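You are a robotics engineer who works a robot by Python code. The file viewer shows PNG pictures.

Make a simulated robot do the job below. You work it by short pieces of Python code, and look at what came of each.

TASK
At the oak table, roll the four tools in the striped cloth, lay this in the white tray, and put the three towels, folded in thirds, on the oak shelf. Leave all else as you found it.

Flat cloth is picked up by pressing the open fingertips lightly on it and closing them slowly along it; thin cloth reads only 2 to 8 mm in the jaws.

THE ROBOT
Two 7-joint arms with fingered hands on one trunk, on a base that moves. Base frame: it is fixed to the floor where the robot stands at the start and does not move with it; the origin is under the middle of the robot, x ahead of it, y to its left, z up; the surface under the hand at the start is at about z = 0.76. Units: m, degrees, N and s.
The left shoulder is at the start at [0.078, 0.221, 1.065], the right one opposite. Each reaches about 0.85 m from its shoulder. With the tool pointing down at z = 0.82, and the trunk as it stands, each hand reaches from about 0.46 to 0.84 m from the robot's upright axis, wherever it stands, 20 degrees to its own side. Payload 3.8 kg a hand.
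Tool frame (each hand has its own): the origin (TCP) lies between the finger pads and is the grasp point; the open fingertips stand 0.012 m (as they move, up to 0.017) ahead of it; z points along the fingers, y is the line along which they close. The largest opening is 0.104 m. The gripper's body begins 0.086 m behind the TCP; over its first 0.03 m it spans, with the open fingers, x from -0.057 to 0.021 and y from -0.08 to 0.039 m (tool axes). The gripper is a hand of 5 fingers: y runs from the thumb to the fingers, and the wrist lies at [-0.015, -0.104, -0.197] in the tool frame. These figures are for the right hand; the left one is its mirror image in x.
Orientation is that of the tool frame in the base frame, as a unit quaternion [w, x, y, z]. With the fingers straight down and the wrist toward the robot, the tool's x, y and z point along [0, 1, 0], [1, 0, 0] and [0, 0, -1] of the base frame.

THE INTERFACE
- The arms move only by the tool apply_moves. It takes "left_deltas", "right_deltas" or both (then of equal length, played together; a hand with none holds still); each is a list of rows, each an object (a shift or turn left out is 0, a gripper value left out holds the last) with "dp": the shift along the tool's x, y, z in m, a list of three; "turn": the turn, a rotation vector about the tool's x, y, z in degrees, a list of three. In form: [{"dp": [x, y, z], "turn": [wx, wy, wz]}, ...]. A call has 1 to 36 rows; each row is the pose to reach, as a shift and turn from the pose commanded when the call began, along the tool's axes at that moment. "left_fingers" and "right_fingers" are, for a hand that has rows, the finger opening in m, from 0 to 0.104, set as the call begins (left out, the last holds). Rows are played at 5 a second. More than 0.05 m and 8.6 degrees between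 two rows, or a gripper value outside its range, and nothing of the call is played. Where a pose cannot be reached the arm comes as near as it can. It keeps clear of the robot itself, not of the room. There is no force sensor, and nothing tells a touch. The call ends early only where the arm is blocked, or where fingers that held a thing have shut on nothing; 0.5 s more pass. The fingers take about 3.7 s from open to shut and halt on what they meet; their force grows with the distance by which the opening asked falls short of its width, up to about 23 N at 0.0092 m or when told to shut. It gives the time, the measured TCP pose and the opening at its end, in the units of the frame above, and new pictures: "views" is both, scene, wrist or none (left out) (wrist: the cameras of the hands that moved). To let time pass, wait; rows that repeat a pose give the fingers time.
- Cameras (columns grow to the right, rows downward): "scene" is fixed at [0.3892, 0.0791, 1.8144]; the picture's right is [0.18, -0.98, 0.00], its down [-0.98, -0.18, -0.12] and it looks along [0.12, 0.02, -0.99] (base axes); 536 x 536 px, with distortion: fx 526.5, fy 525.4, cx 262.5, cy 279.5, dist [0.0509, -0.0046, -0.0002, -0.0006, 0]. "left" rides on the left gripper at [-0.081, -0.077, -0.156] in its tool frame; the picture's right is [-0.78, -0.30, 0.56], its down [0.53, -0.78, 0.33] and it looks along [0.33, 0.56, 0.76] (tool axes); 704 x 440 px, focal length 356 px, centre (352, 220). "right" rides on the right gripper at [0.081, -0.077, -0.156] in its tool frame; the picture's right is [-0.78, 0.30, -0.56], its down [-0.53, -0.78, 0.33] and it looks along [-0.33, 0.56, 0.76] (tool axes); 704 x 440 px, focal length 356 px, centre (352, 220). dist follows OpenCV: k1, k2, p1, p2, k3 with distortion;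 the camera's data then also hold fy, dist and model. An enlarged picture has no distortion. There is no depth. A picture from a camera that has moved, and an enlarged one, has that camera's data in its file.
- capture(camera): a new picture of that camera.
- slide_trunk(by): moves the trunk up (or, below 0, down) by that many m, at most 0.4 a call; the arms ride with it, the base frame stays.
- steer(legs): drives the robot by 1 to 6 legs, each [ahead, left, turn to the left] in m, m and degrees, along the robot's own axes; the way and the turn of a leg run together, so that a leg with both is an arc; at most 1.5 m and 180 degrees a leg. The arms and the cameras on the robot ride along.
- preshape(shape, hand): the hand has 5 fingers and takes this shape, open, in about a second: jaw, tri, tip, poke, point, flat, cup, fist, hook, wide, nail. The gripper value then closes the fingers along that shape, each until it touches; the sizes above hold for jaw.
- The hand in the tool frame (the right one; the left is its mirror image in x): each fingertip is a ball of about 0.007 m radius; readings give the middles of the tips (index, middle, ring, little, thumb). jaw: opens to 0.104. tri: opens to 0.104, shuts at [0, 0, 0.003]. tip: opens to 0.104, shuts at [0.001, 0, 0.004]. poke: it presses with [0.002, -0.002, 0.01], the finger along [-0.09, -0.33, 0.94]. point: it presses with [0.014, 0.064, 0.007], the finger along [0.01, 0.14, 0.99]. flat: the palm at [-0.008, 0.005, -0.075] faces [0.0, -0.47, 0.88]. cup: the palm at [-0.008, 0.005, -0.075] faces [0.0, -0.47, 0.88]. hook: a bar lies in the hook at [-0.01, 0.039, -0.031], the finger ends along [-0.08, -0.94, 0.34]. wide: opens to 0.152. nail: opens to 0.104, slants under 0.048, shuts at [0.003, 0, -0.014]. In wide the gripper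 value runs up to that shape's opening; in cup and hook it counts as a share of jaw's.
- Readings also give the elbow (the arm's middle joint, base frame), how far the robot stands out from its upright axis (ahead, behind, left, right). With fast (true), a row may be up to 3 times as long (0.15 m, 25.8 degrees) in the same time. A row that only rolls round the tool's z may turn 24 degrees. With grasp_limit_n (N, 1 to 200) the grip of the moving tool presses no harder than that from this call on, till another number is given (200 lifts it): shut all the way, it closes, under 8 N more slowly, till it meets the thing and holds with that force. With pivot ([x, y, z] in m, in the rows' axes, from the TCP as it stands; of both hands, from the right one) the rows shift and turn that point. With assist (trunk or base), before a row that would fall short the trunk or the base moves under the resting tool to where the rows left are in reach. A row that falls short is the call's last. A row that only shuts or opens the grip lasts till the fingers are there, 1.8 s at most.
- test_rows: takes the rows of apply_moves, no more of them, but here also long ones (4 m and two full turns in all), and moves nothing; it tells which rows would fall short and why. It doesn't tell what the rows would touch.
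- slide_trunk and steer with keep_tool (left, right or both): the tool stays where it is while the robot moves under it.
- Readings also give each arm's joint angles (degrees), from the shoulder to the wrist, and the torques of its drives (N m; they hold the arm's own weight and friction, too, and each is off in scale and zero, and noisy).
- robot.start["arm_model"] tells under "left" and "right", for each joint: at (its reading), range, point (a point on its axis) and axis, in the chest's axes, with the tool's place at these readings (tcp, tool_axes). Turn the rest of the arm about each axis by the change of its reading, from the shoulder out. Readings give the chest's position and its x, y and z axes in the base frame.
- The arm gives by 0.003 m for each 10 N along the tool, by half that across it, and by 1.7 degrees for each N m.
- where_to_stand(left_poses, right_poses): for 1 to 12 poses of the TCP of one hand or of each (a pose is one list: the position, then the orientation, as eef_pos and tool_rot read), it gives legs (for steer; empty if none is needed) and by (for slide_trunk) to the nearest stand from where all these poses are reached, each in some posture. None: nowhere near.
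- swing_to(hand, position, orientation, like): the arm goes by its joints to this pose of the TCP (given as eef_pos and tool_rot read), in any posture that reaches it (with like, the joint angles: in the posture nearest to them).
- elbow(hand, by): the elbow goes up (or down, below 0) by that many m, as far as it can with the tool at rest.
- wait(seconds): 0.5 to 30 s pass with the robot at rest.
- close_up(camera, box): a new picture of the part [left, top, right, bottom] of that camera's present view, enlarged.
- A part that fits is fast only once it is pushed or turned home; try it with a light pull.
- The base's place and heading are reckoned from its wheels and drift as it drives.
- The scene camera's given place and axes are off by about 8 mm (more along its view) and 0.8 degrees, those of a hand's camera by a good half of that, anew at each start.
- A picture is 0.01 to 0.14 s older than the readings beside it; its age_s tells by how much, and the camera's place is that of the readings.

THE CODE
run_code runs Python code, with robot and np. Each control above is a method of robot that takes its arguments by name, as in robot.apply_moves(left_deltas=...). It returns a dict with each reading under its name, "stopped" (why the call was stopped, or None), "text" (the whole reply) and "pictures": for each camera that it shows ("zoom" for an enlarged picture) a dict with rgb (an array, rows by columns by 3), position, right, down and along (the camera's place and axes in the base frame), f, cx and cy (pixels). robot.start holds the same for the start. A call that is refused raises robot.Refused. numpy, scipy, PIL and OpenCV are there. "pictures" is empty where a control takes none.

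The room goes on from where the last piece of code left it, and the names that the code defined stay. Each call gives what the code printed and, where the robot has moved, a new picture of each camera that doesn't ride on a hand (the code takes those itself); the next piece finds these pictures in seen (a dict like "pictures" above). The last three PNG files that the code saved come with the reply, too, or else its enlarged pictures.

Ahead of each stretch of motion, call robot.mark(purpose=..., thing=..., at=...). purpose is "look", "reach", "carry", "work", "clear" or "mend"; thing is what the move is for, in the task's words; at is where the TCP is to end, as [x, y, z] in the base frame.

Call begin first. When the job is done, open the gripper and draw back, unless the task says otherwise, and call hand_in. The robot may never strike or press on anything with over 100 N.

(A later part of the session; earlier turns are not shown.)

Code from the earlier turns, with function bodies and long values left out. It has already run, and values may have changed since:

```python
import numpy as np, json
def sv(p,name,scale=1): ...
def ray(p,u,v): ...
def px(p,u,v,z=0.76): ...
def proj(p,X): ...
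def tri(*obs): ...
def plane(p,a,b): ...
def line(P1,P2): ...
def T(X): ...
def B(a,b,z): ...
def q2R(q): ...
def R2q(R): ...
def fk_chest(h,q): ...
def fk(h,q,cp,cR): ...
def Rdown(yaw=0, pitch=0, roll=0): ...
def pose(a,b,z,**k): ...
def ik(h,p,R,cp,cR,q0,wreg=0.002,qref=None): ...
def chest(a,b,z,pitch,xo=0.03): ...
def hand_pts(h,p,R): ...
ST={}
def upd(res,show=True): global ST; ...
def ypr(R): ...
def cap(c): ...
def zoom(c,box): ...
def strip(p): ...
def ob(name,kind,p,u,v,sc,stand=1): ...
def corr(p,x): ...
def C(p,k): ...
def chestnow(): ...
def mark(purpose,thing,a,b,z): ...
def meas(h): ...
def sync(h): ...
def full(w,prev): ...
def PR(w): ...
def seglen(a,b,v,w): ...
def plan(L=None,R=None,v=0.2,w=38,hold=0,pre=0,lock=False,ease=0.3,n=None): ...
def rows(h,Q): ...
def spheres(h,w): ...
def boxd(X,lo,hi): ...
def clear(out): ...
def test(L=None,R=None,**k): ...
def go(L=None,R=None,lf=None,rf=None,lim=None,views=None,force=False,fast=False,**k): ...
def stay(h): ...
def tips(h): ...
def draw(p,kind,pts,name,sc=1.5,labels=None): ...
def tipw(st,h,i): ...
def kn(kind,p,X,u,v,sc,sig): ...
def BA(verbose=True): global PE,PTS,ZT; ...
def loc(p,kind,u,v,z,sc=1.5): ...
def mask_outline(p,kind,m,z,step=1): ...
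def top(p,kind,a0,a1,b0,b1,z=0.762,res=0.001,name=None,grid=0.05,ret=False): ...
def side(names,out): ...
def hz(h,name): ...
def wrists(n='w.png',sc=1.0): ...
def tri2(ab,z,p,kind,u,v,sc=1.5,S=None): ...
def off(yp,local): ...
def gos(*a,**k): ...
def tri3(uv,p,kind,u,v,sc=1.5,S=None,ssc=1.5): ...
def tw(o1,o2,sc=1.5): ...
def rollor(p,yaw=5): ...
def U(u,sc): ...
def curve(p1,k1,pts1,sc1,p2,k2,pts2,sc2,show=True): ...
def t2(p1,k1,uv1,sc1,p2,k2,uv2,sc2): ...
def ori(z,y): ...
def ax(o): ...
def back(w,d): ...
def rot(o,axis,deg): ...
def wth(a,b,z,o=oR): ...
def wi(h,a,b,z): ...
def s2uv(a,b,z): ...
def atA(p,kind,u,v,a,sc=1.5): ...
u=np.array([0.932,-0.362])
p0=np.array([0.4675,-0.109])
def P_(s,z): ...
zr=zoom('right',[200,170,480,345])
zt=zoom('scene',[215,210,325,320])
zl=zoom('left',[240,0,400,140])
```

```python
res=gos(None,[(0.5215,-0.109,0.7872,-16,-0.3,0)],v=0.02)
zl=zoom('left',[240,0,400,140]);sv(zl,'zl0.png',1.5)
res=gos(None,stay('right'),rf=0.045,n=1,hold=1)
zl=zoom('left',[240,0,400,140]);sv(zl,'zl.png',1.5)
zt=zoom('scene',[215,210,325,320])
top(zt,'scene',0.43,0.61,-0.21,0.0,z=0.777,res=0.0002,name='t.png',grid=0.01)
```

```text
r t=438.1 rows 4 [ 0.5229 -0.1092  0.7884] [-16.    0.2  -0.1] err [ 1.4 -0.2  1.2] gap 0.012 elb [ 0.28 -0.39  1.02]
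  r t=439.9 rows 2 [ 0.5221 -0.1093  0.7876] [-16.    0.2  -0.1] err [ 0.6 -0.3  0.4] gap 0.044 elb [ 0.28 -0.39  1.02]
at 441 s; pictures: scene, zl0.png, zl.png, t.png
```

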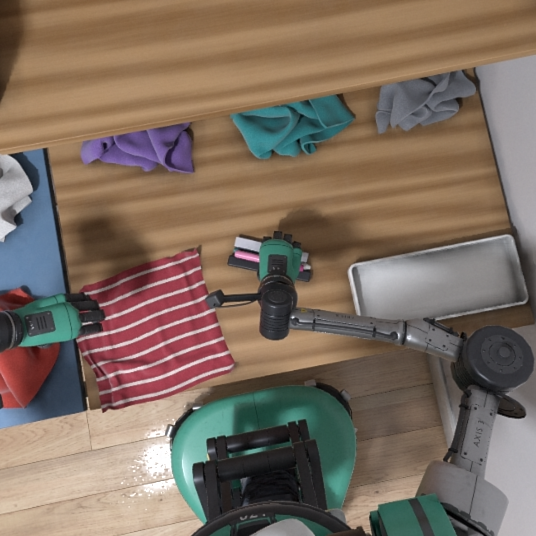

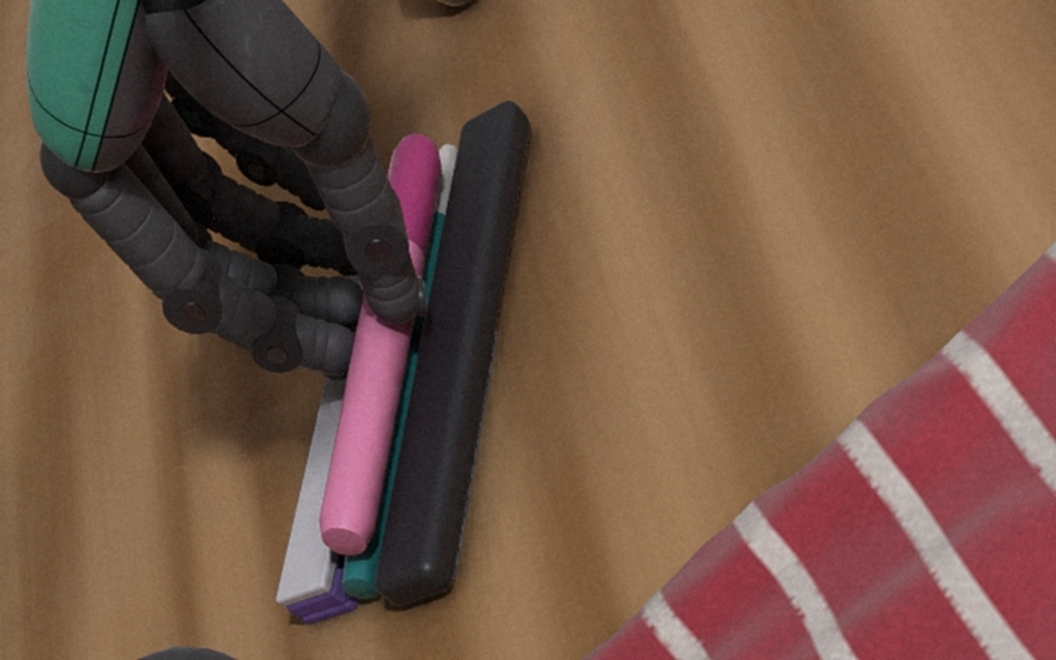

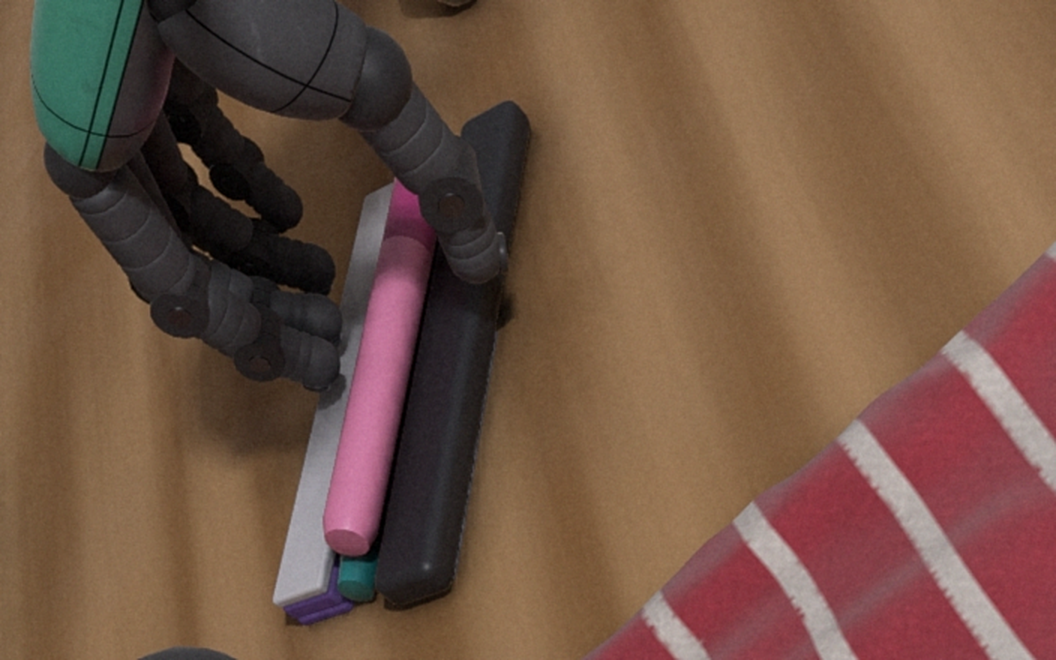

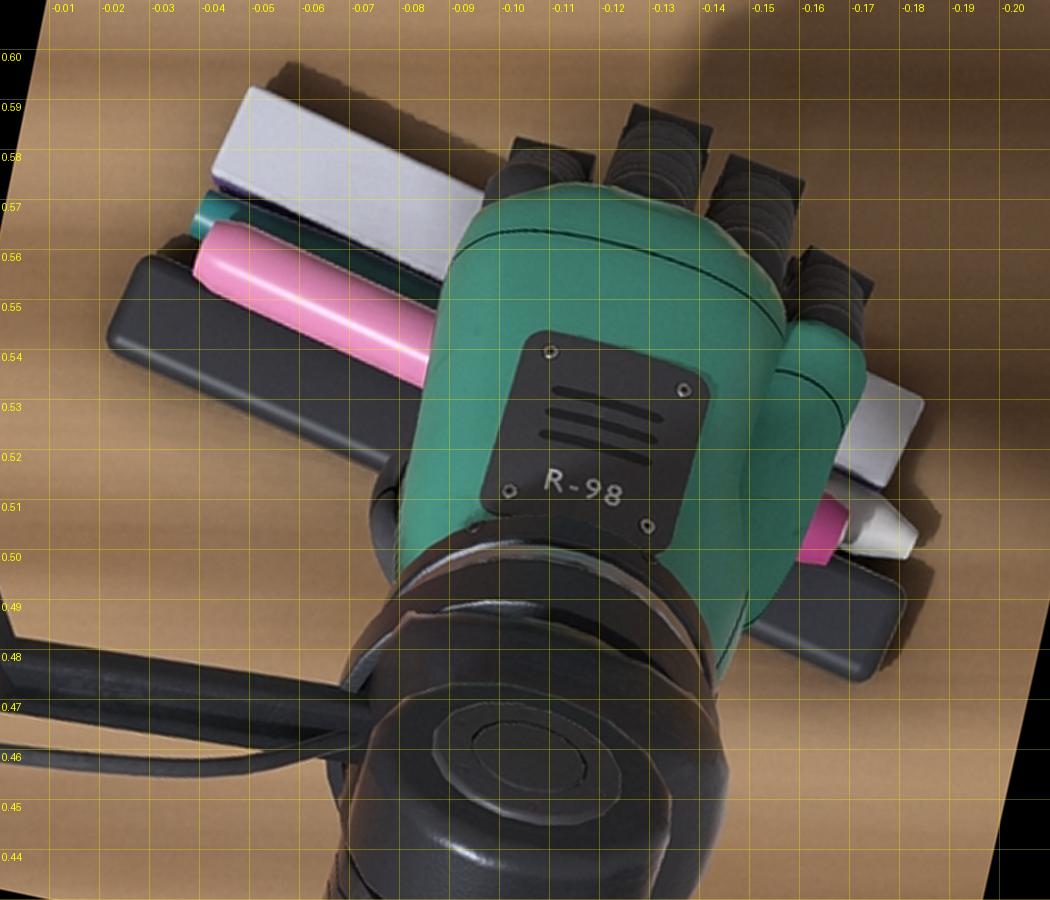

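```python
mark('reach','four tools',0.5344,-0.111,0.7703)
res=gos(None,[(0.5344,-0.111,0.7875,-20,1.0,0)],rf=0.076,v=0.02,hold=2)
print(np.array(ST['right_fingertips']),ST['right_finger_gap'])
res=gos(None,[(0.5344,-0.111,0.7705)],v=0.04)
print(tips('right'))
zl=zoom('left',[240,0,400,140]);sv(zl,'zl0.png',1.5)
zr=zoom('right',[200,170,480,400]);sv(zr,'zr.png',1.5)
```

```text
r t=442.0 rows 7 [ 0.5351 -0.1114  0.788 ] [-19.9   1.2   0.1] err [ 0.7 -0.4  0.5] gap 0.0776 elb [ 0.29 -0.38  1.02]
[[ 0.0062  0.0447  0.0034]
 [-0.0109  0.0452  0.0037]
 [-0.0267  0.0448  0.0001]
 [-0.0433  0.0444 -0.0134]
 [ 0.0005 -0.0455  0.0025]] 0.0776
  r t=443.3 rows 4 [ 0.535  -0.1112  0.7707] [-19.9   1.2   0.1] err [ 0.6 -0.2  0.2] gap 0.0776 elb [ 0.29 -0.38  1.01]
[[ 0.5792 -0.1206  0.7683]
 [ 0.5739 -0.1368  0.7679]
 [ 0.568  -0.1515  0.7715]
 [ 0.5617 -0.1669  0.785 ]
 [ 0.4924 -0.0953  0.7672]]
at 443 s; pictures: scene, zl0.png, zr.png
```

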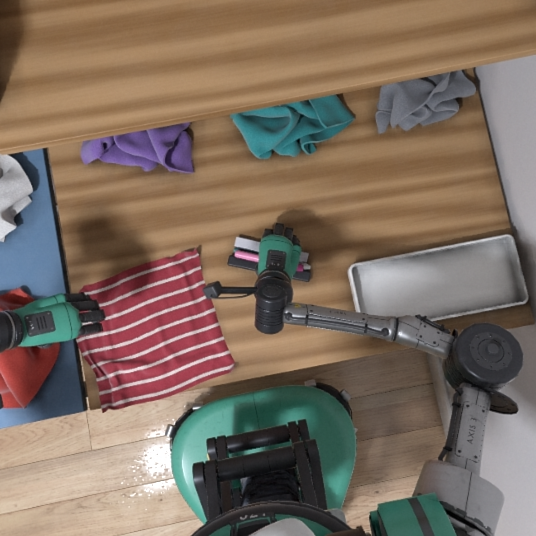

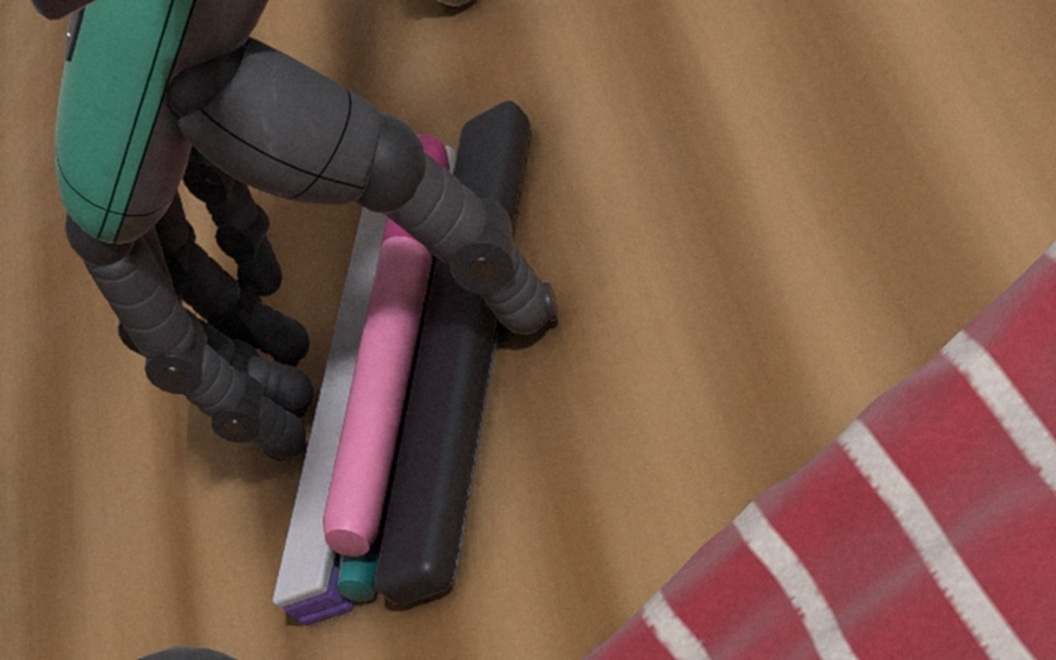

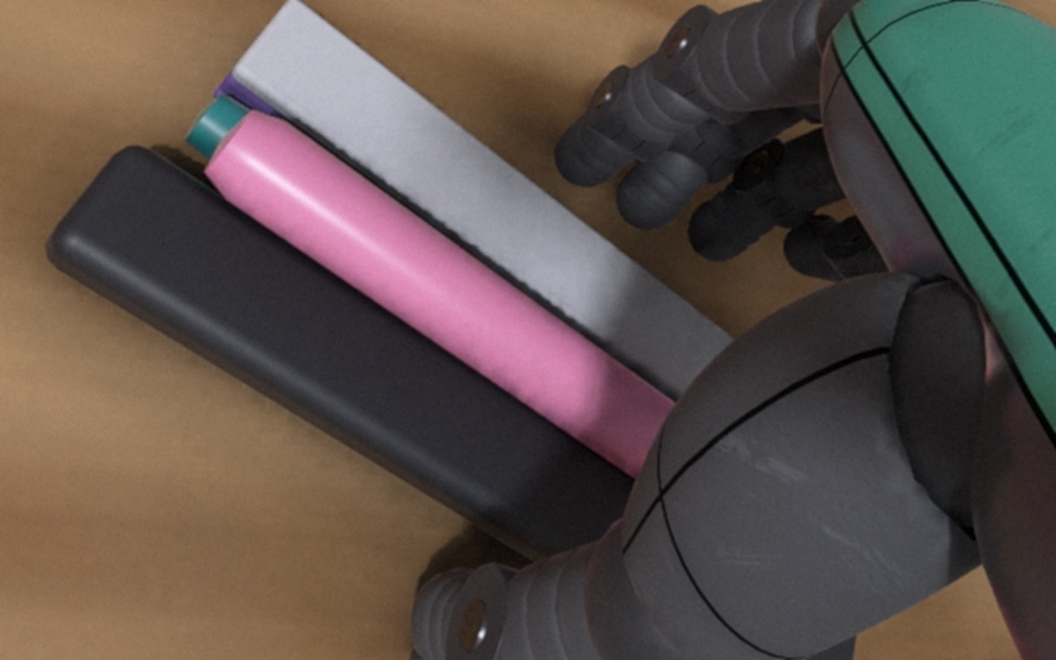

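```python
res=gos(None,[(0.5344,-0.111,0.7688,-20,0.7,0)],rf=0.0,lim=8,n=2,hold=7)
print(tips('right'))
zl=zoom('left',[240,0,400,140]);sv(zl,'zl0.png',1.5)
mark('carry','four tools',0.49,0.15,0.775)
res=gos(None,[(0.5344,-0.111,0.774)],v=0.02,hold=1)
zl=zoom('left',[240,0,400,140]);sv(zl,'zl.png',1.5)
zr=zoom('right',[200,170,480,400]);sv(zr,'zr.png',1.5)
```

```text
r t=445.4 rows 9 [ 0.5349 -0.1117  0.7694] [-19.9   1.1  -0. ] err [ 0.5 -0.7  0.6] gap 0.0496 elb [ 0.29 -0.38  1.01]
[[ 0.5654 -0.1159  0.7662]
 [ 0.5591 -0.1325  0.7658]
 [ 0.5506 -0.1475  0.7698]
 [ 0.5602 -0.1651  0.782 ]
 [ 0.5011 -0.0997  0.7658]]
  r t=447.0 rows 4 [ 0.5358 -0.1115  0.7767] [-20.1   1.1  -0. ] err [ 1.4 -0.5  2.7] gap 0.0472 elb [ 0.29 -0.38  1.02]
at 448 s; pictures: scene, zl0.png, zl.png, zr.png
```

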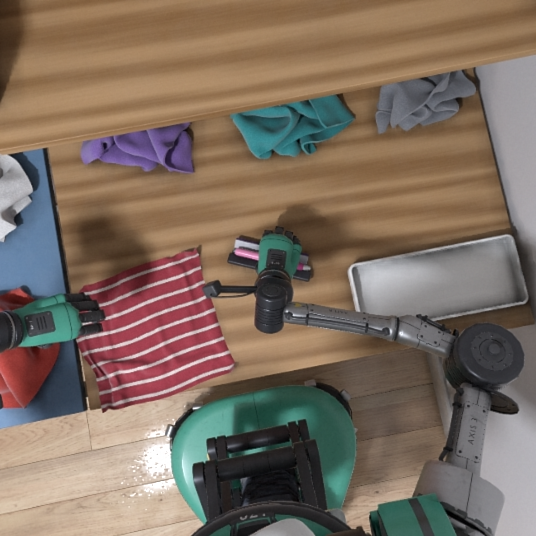

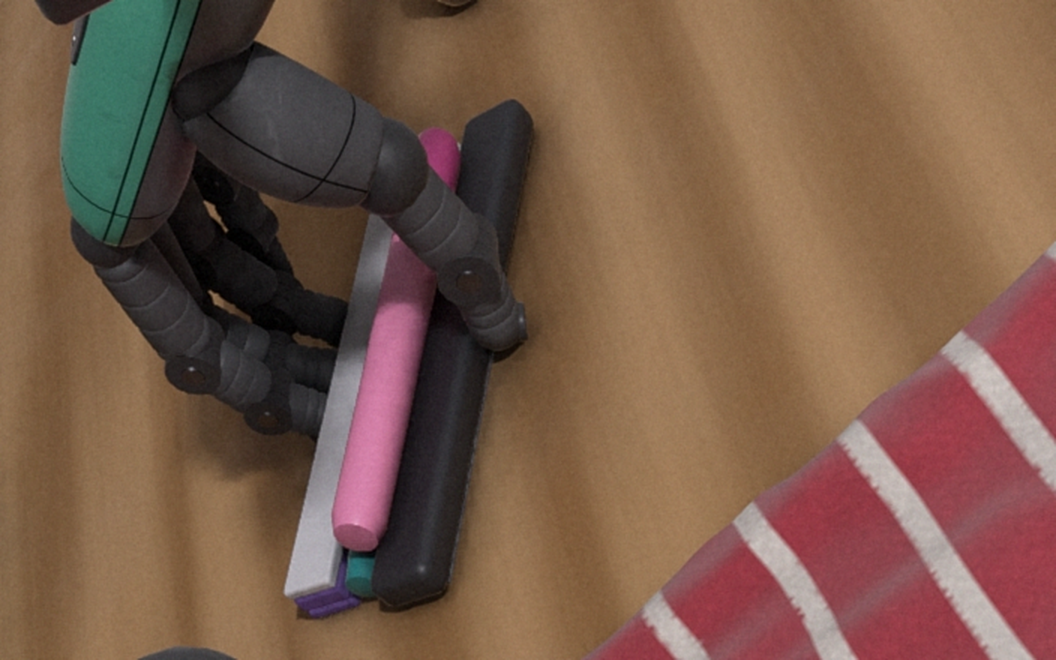

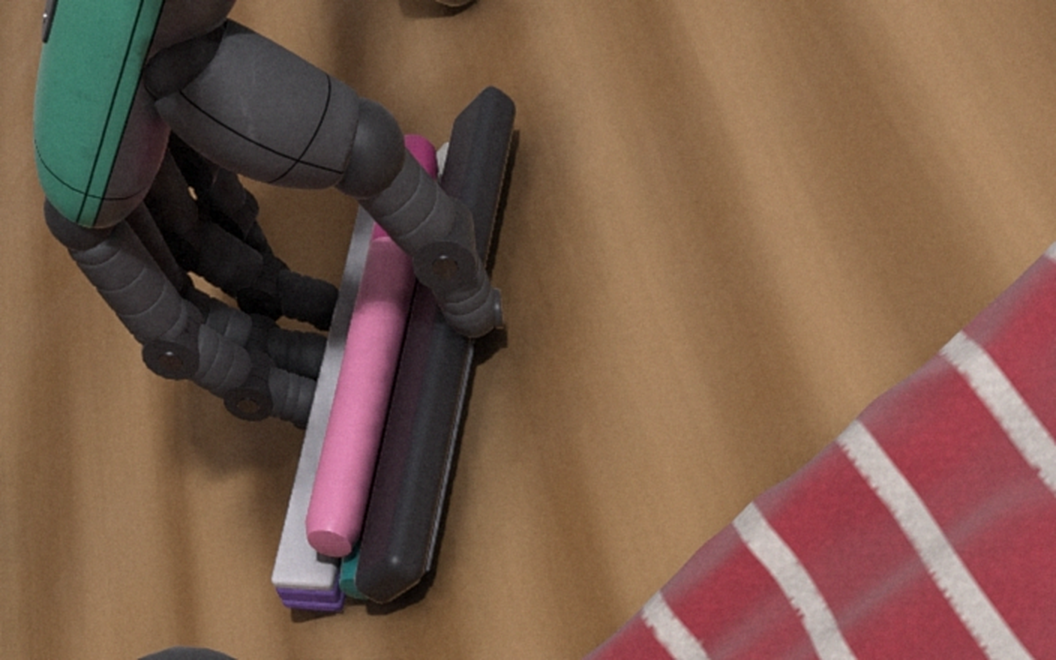

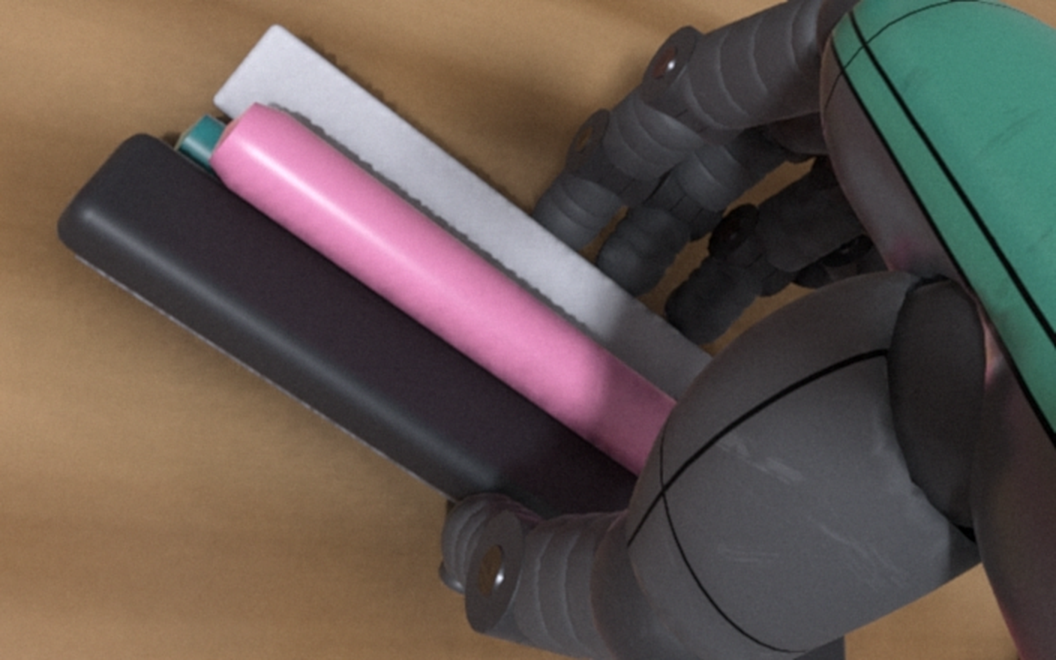

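```python
mark('mend','four tools',0.5344,-0.111,0.769)
res=gos(None,[(0.5344,-0.111,0.7692)],v=0.02)
res=gos(None,stay('right'),rf=0.068,n=1)
res=gos(None,[(0.532,-0.110,0.788,-18,0,0)],v=0.05)
zl=zoom('left',[240,0,400,140]);sv(zl,'zl.png',1.5)
zt=zoom('scene',[215,210,325,320])
top(zt,'scene',0.43,0.61,-0.21,0.0,z=0.777,res=0.0002,name='t.png',grid=0.01)
```

```text
r t=448.9 rows 3 [ 0.5349 -0.1111  0.7703] [-20.1   0.8  -0.2] err [ 0.5 -0.1  1.1] gap 0.0472 elb [ 0.29 -0.38  1.01]
  r t=450.5 rows 1 [ 0.5348 -0.111   0.77  ] [-20.1   0.8  -0.2] err [ 0.4 -0.   0.8] gap 0.068 elb [ 0.29 -0.38  1.01]
  r t=451.7 rows 4 [ 0.5327 -0.1106  0.7889] [-17.9   0.4  -0.1] err [ 0.7 -0.6  0.9] gap 0.068 elb [ 0.29 -0.39  1.02]
at 452 s; pictures: scene, zl.png, t.png
```

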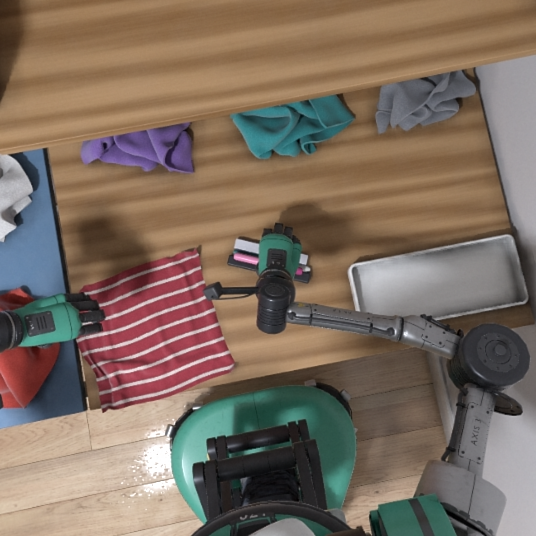

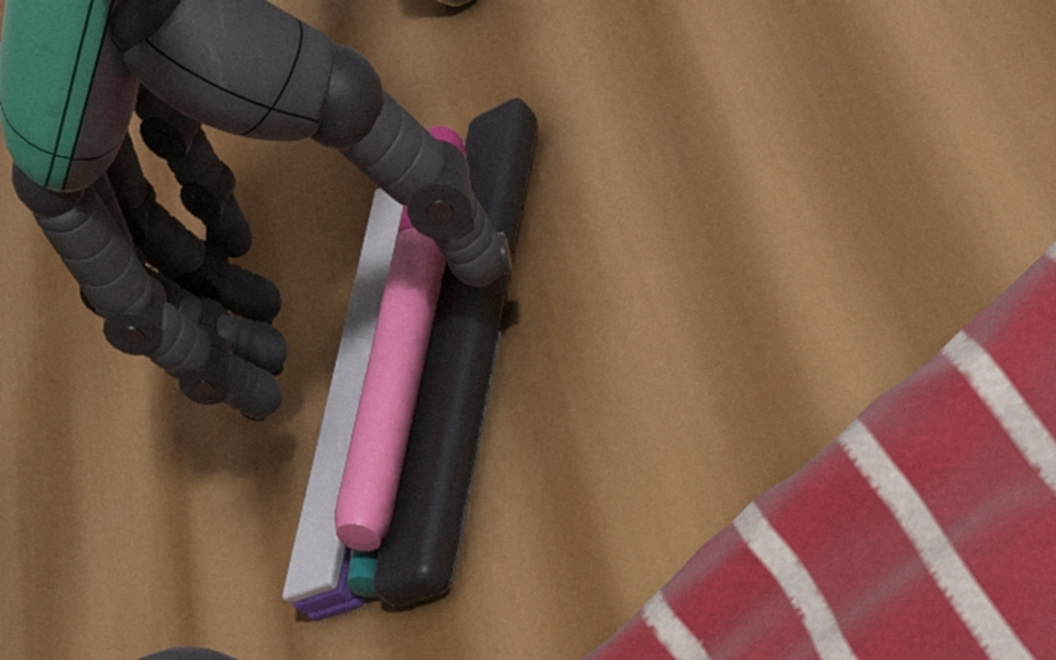

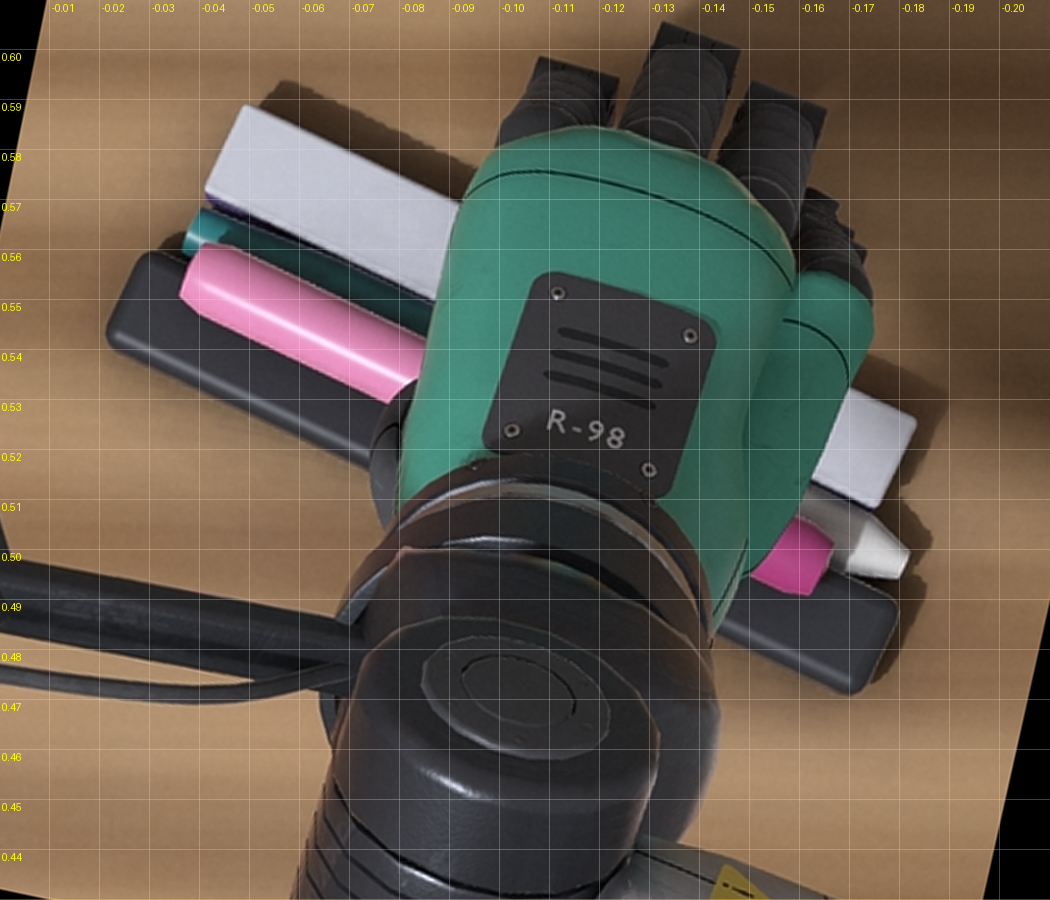

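```python
mark('reach','pink pen',0.5256,-0.105,0.7825)
res=gos(None,[(0.5256,-0.105,0.7825,-18,-0.5,0)],rf=0.0,lim=8,n=3,hold=9)
print(np.array(ST['right_fingertips']))
if 0.008<ST['right_finger_gap']<0.018:
    mark('carry','pink pen',0.44,-0.075,0.771)
    res=gos(None,[(0.52,-0.103,0.793),(0.46,-0.08,0.788,-8,0,0),(0.44,-0.075,0.7712,-5,0,0)],v=0.08)
    zl=zoom('left',[240,0,400,140]);sv(zl,'zl.png',1.5)
zr=zoom('right',[200,170,480,400]);sv(zr,'zr.png',1.5)
```

```text
r t=454.5 rows 12 [ 0.5266 -0.1059  0.7834] [-18.   -0.1  -0.2] err [ 1.  -0.9  0.9] gap 0.008 elb [ 0.29 -0.38  1.02]
[[ 0.0068  0.0079  0.0048]
 [-0.01    0.0066  0.004 ]
 [-0.028   0.0036  0.0012]
 [-0.0432  0.0427 -0.0116]
 [ 0.0005 -0.0187  0.0029]]
at 454 s; pictures: scene, zr.png
```

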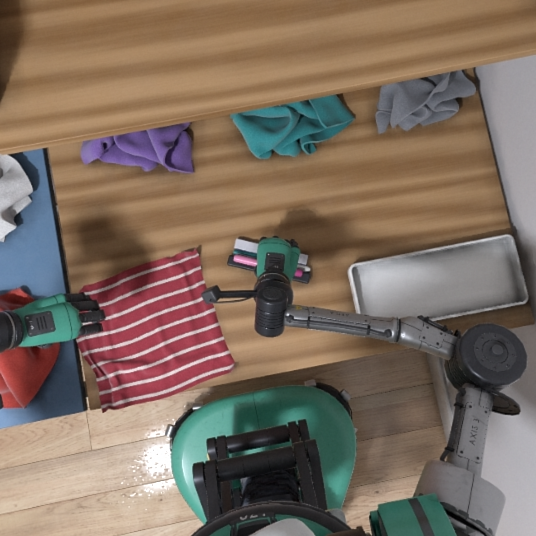

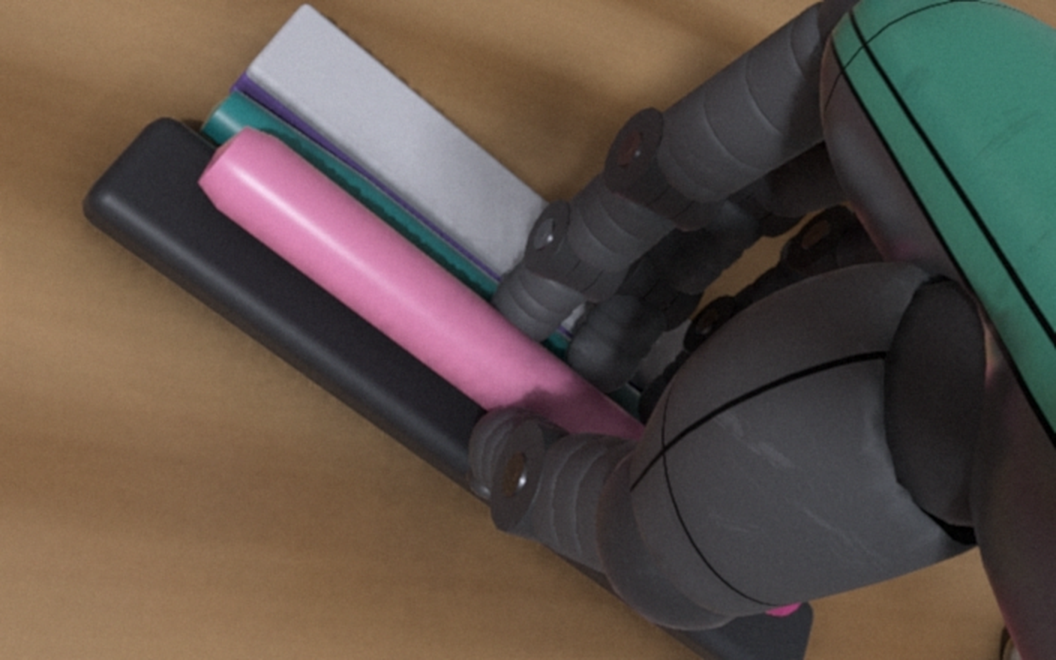

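```python
mark('carry','pink pen',0.445,-0.08,0.771)
res=gos(None,[(0.52,-0.103,0.793),(0.465,-0.085,0.788,-8,0,0),(0.445,-0.08,0.7706,-5,0,0)],v=0.08)
res=gos(None,stay('right'),rf=0.034,n=1)
zr=zoom('right',[200,170,480,400]);sv(zr,'zr.png',1.5)
mark('reach','black bar',0.532,-0.112,0.781)
res=gos(None,[(0.446,-0.08,0.795),(0.50,-0.10,0.80,-17,0,0),(0.530,-0.113,0.79,-23,-2,0)],v=0.1,rf=0.03)
zl=zoom('left',[240,0,400,140]);sv(zl,'zl.png',1.5)
zt=zoom('scene',[215,210,325,320])
top(zt,'scene',0.41,0.61,-0.21,0.02,z=0.772,res=0.0002,name='t.png',grid=0.01)
print(np.array(ST['right_fingertips']));print(tips('right'))
```

```text
r t=456.5 rows 8 [ 0.4459 -0.0805  0.7714] [-4.8  0.2 -0.3] err [ 0.9 -0.5  0.8] gap 0.008 elb [ 0.27 -0.4   1.01]
  r t=458.2 rows 1 [ 0.4458 -0.0808  0.7707] [-4.8  0.1 -0.1] err [ 0.8 -0.8  0.1] gap 0.0344 elb [ 0.27 -0.4   1.01]
  r t=460.3 rows 8 [ 0.5309 -0.1132  0.7903] [-22.7  -1.9  -0. ] err [ 0.9 -0.2  0.3] gap 0.0316 elb [ 0.29 -0.38  1.02]
[[ 0.0056  0.0218  0.0046]
 [-0.0114  0.0215  0.0048]
 [-0.0272  0.0232 -0.0006]
 [-0.0422  0.0239 -0.012 ]
 [ 0.0006 -0.0236  0.0032]]
[[ 0.553  -0.1164  0.785 ]
 [ 0.5462 -0.132   0.7848]
 [ 0.5418 -0.1473  0.7901]
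 [ 0.537  -0.1615  0.8015]
 [ 0.5092 -0.1036  0.7879]]
at 460 s; pictures: scene, zr.png, zl.png, t.png
```

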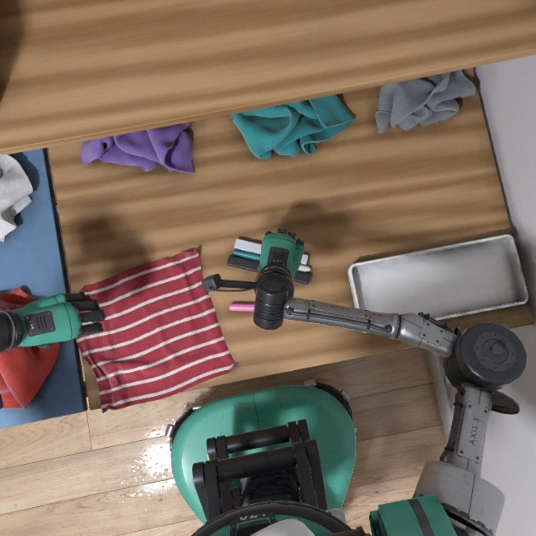

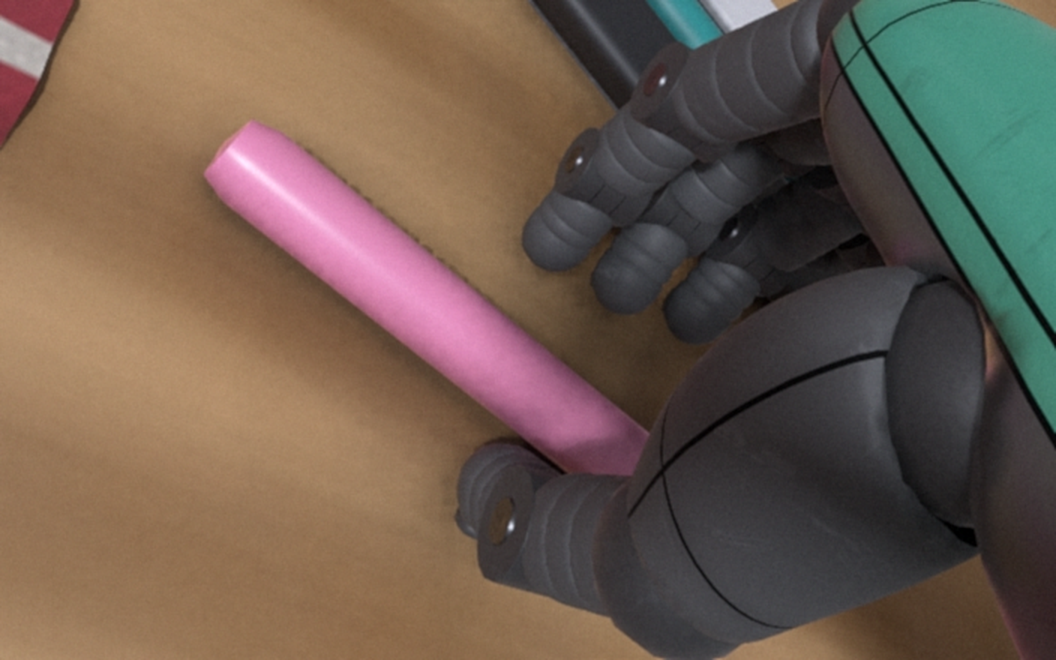

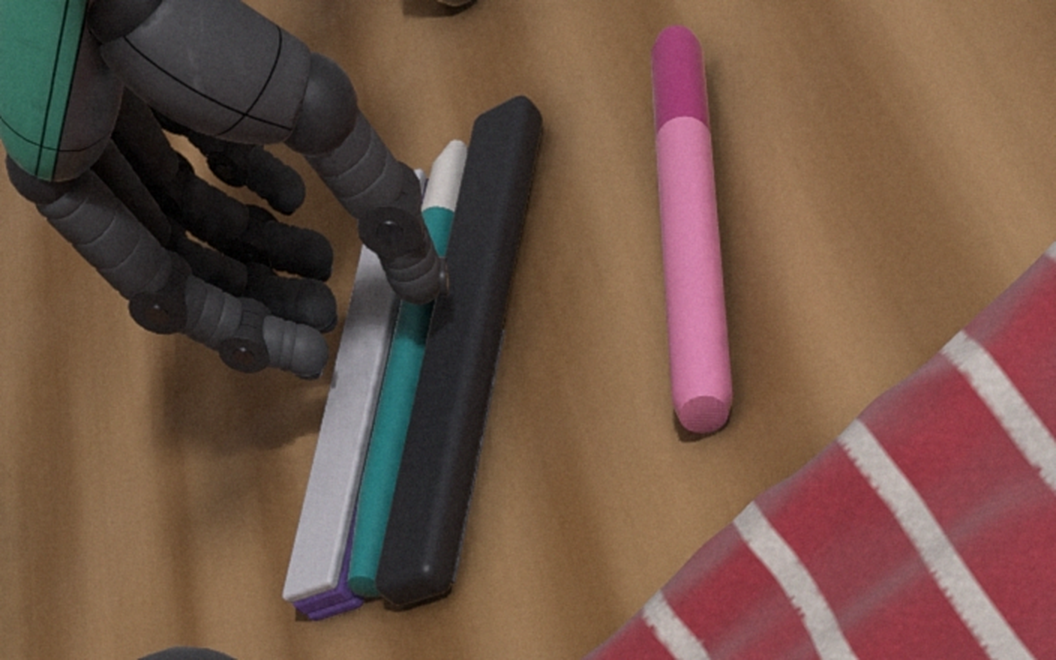

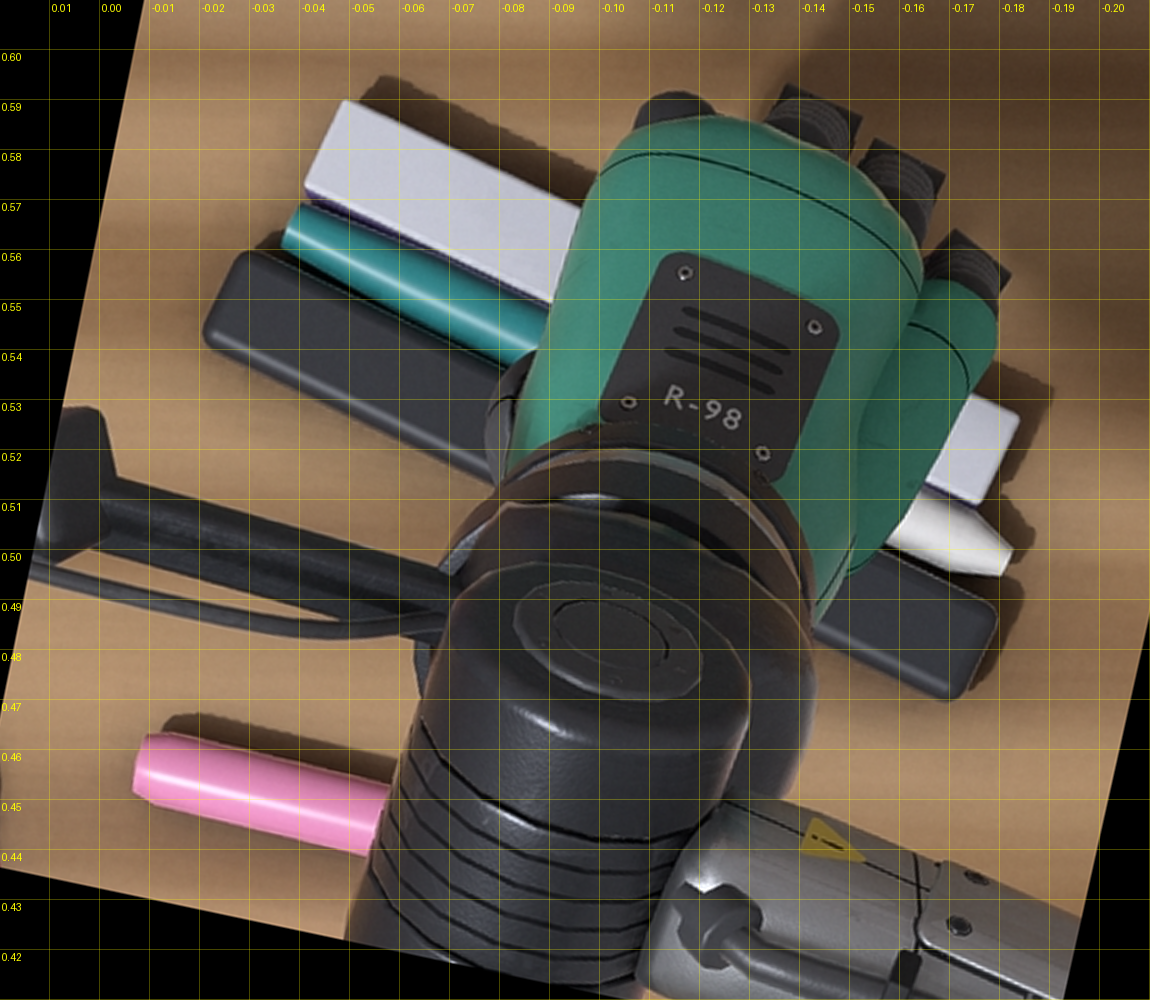

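```python
res=gos(None,[(0.5295,-0.111,0.7802,-24,-1.0,0)],rf=0.016,v=0.015,hold=1)
print(tips('right'))
mark('work','two bars',0.5295,-0.111,0.779)
res=gos(None,[(0.5295,-0.111,0.7790,-24,-0.8,0)],rf=0.064,n=8,hold=2)
print(tips('right'))
zl=zoom('left',[240,0,400,140]);sv(zl,'zl.png',1.5)
zt=zoom('scene',[215,210,325,320])
top(zt,'scene',0.43,0.63,-0.21,0.02,z=0.772,res=0.0002,name='t.png',grid=0.01)
```

```text
r t=462.0 rows 6 [ 0.5307 -0.1113  0.7814] [-23.6  -0.8   0.1] err [ 1.2 -0.3  1.2] gap 0.0156 elb [ 0.29 -0.38  1.02]
[[ 0.5449 -0.1113  0.7787]
 [ 0.5391 -0.1271  0.7781]
 [ 0.5344 -0.1433  0.7817]
 [ 0.5301 -0.1576  0.7929]
 [ 0.5211 -0.1071  0.7796]]
  r t=464.9 rows 10 [ 0.5302 -0.1112  0.7799] [-23.6  -0.9   0.1] err [ 0.7 -0.2  0.9] gap 0.0652 elb [ 0.29 -0.38  1.01]
[[ 0.568  -0.1216  0.775 ]
 [ 0.5624 -0.1374  0.7749]
 [ 0.5549 -0.1523  0.7788]
 [ 0.5504 -0.1666  0.7908]
 [ 0.4937 -0.0951  0.778 ]]
at 465 s; pictures: scene, zl.png, t.png
```

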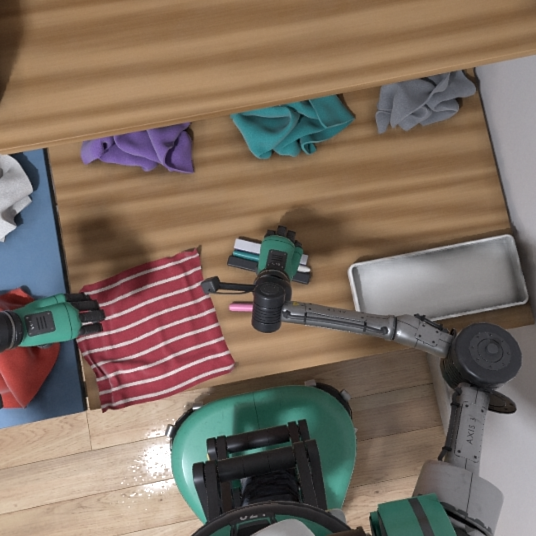

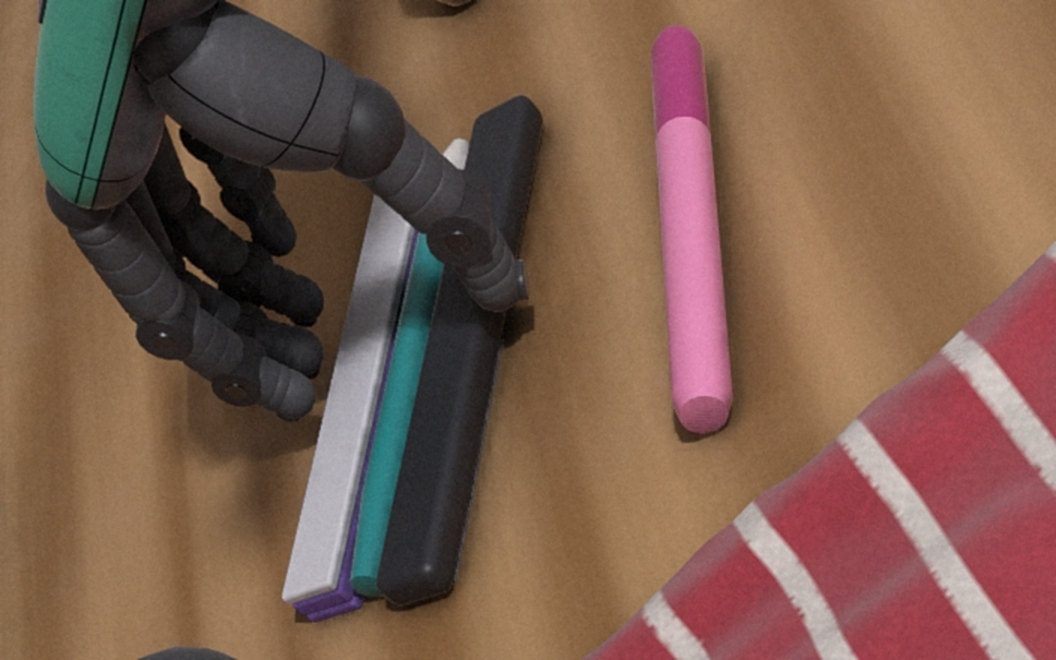

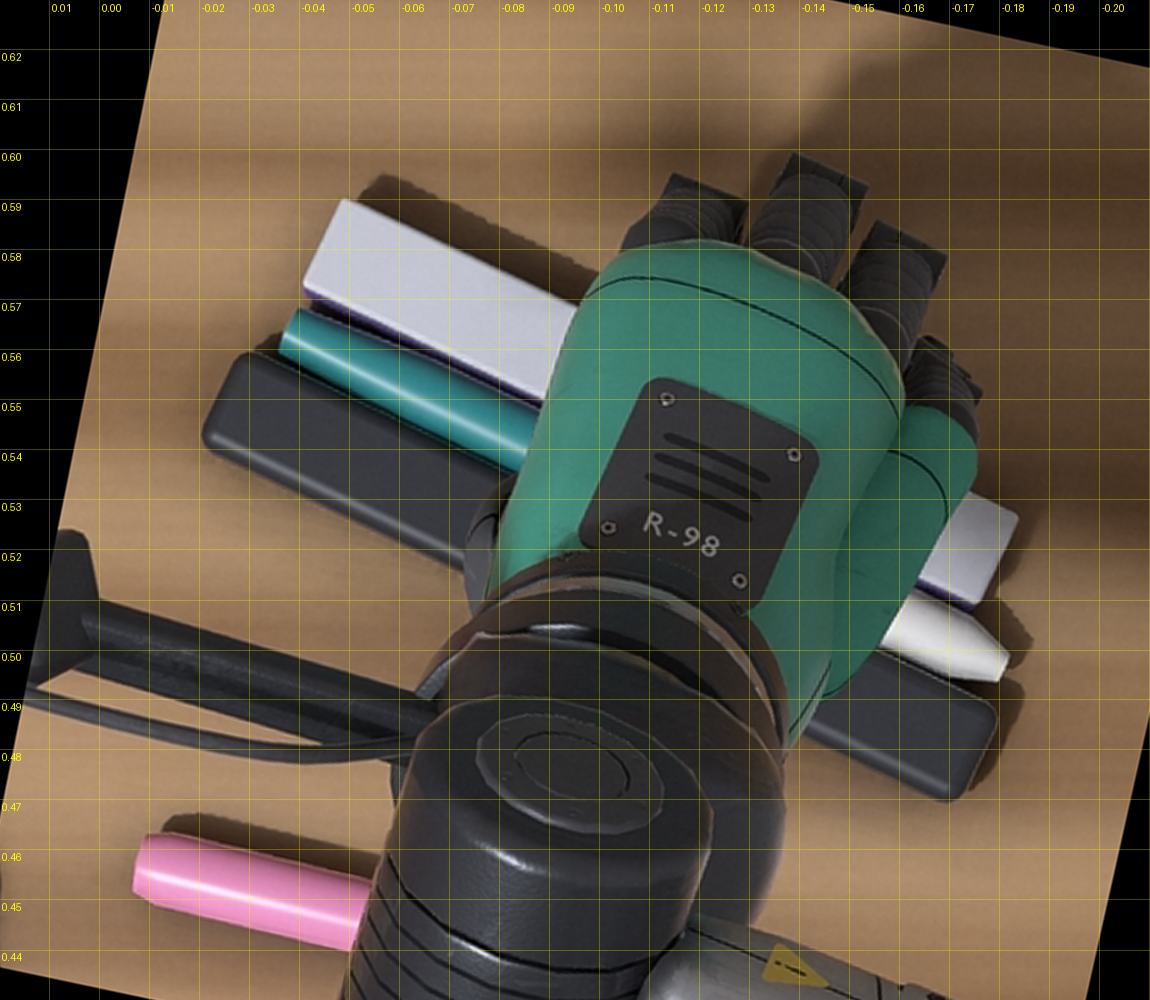

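```python
u=np.array([0.906,-0.423]);v_=np.array([0.423,0.906])
def UV(uu,vv,z): q=uu*u+vv*v_;return (q[0],q[1],z)
mark('reach','black bar',*UV(0.487,0.1243,0.772))
res=gos(None,[UV(0.527,0.1235,0.788),UV(0.4945,0.1243,0.789)+(-24,0,0)],v=0.05)
res=gos(None,[UV(0.4945,0.1243,0.786)],rf=0.04,n=2,hold=2)
print(tips('right')[:,:2]@u,tips('right')[:,2])
res=gos(None,[UV(0.4945,0.1243,0.7795),UV(0.491,0.1243,0.777),UV(0.484,0.1243,0.7722)],v=0.012)
print(tips('right')[:,:2]@u,tips('right')[:,2])
zl=zoom('left',[240,0,400,140]);sv(zl,'zl.png',1.5)
zr=zoom('right',[200,170,480,400]);sv(zr,'zr.png',1.5)
```

```text
r t=466.5 rows 6 [ 0.5012 -0.0969  0.7896] [-24.    0.1   0.1] err [ 0.6 -0.3  0.6] gap 0.0652 elb [ 0.29 -0.38  1.01]
  r t=467.6 rows 4 [ 0.5016 -0.0969  0.7865] [-24.    0.2   0. ] err [ 1.  -0.3  0.5] gap 0.0412 elb [ 0.29 -0.38  1.01]
[0.5221 0.5233 0.5245 0.5256 0.4667] [0.7821 0.7827 0.7863 0.7988 0.7838]
  r t=470.1 rows 10 [ 0.495  -0.0941  0.7791] [-24.    1.1   0.2] err [ 3.9 -1.9  6.9] gap 0.0412 elb [ 0.29 -0.38  1.01]
[0.5166 0.5162 0.5173 0.5182 0.4603] [0.7755 0.7757 0.7793 0.7917 0.7763]
at 470 s; pictures: scene, zl.png, zr.png
```

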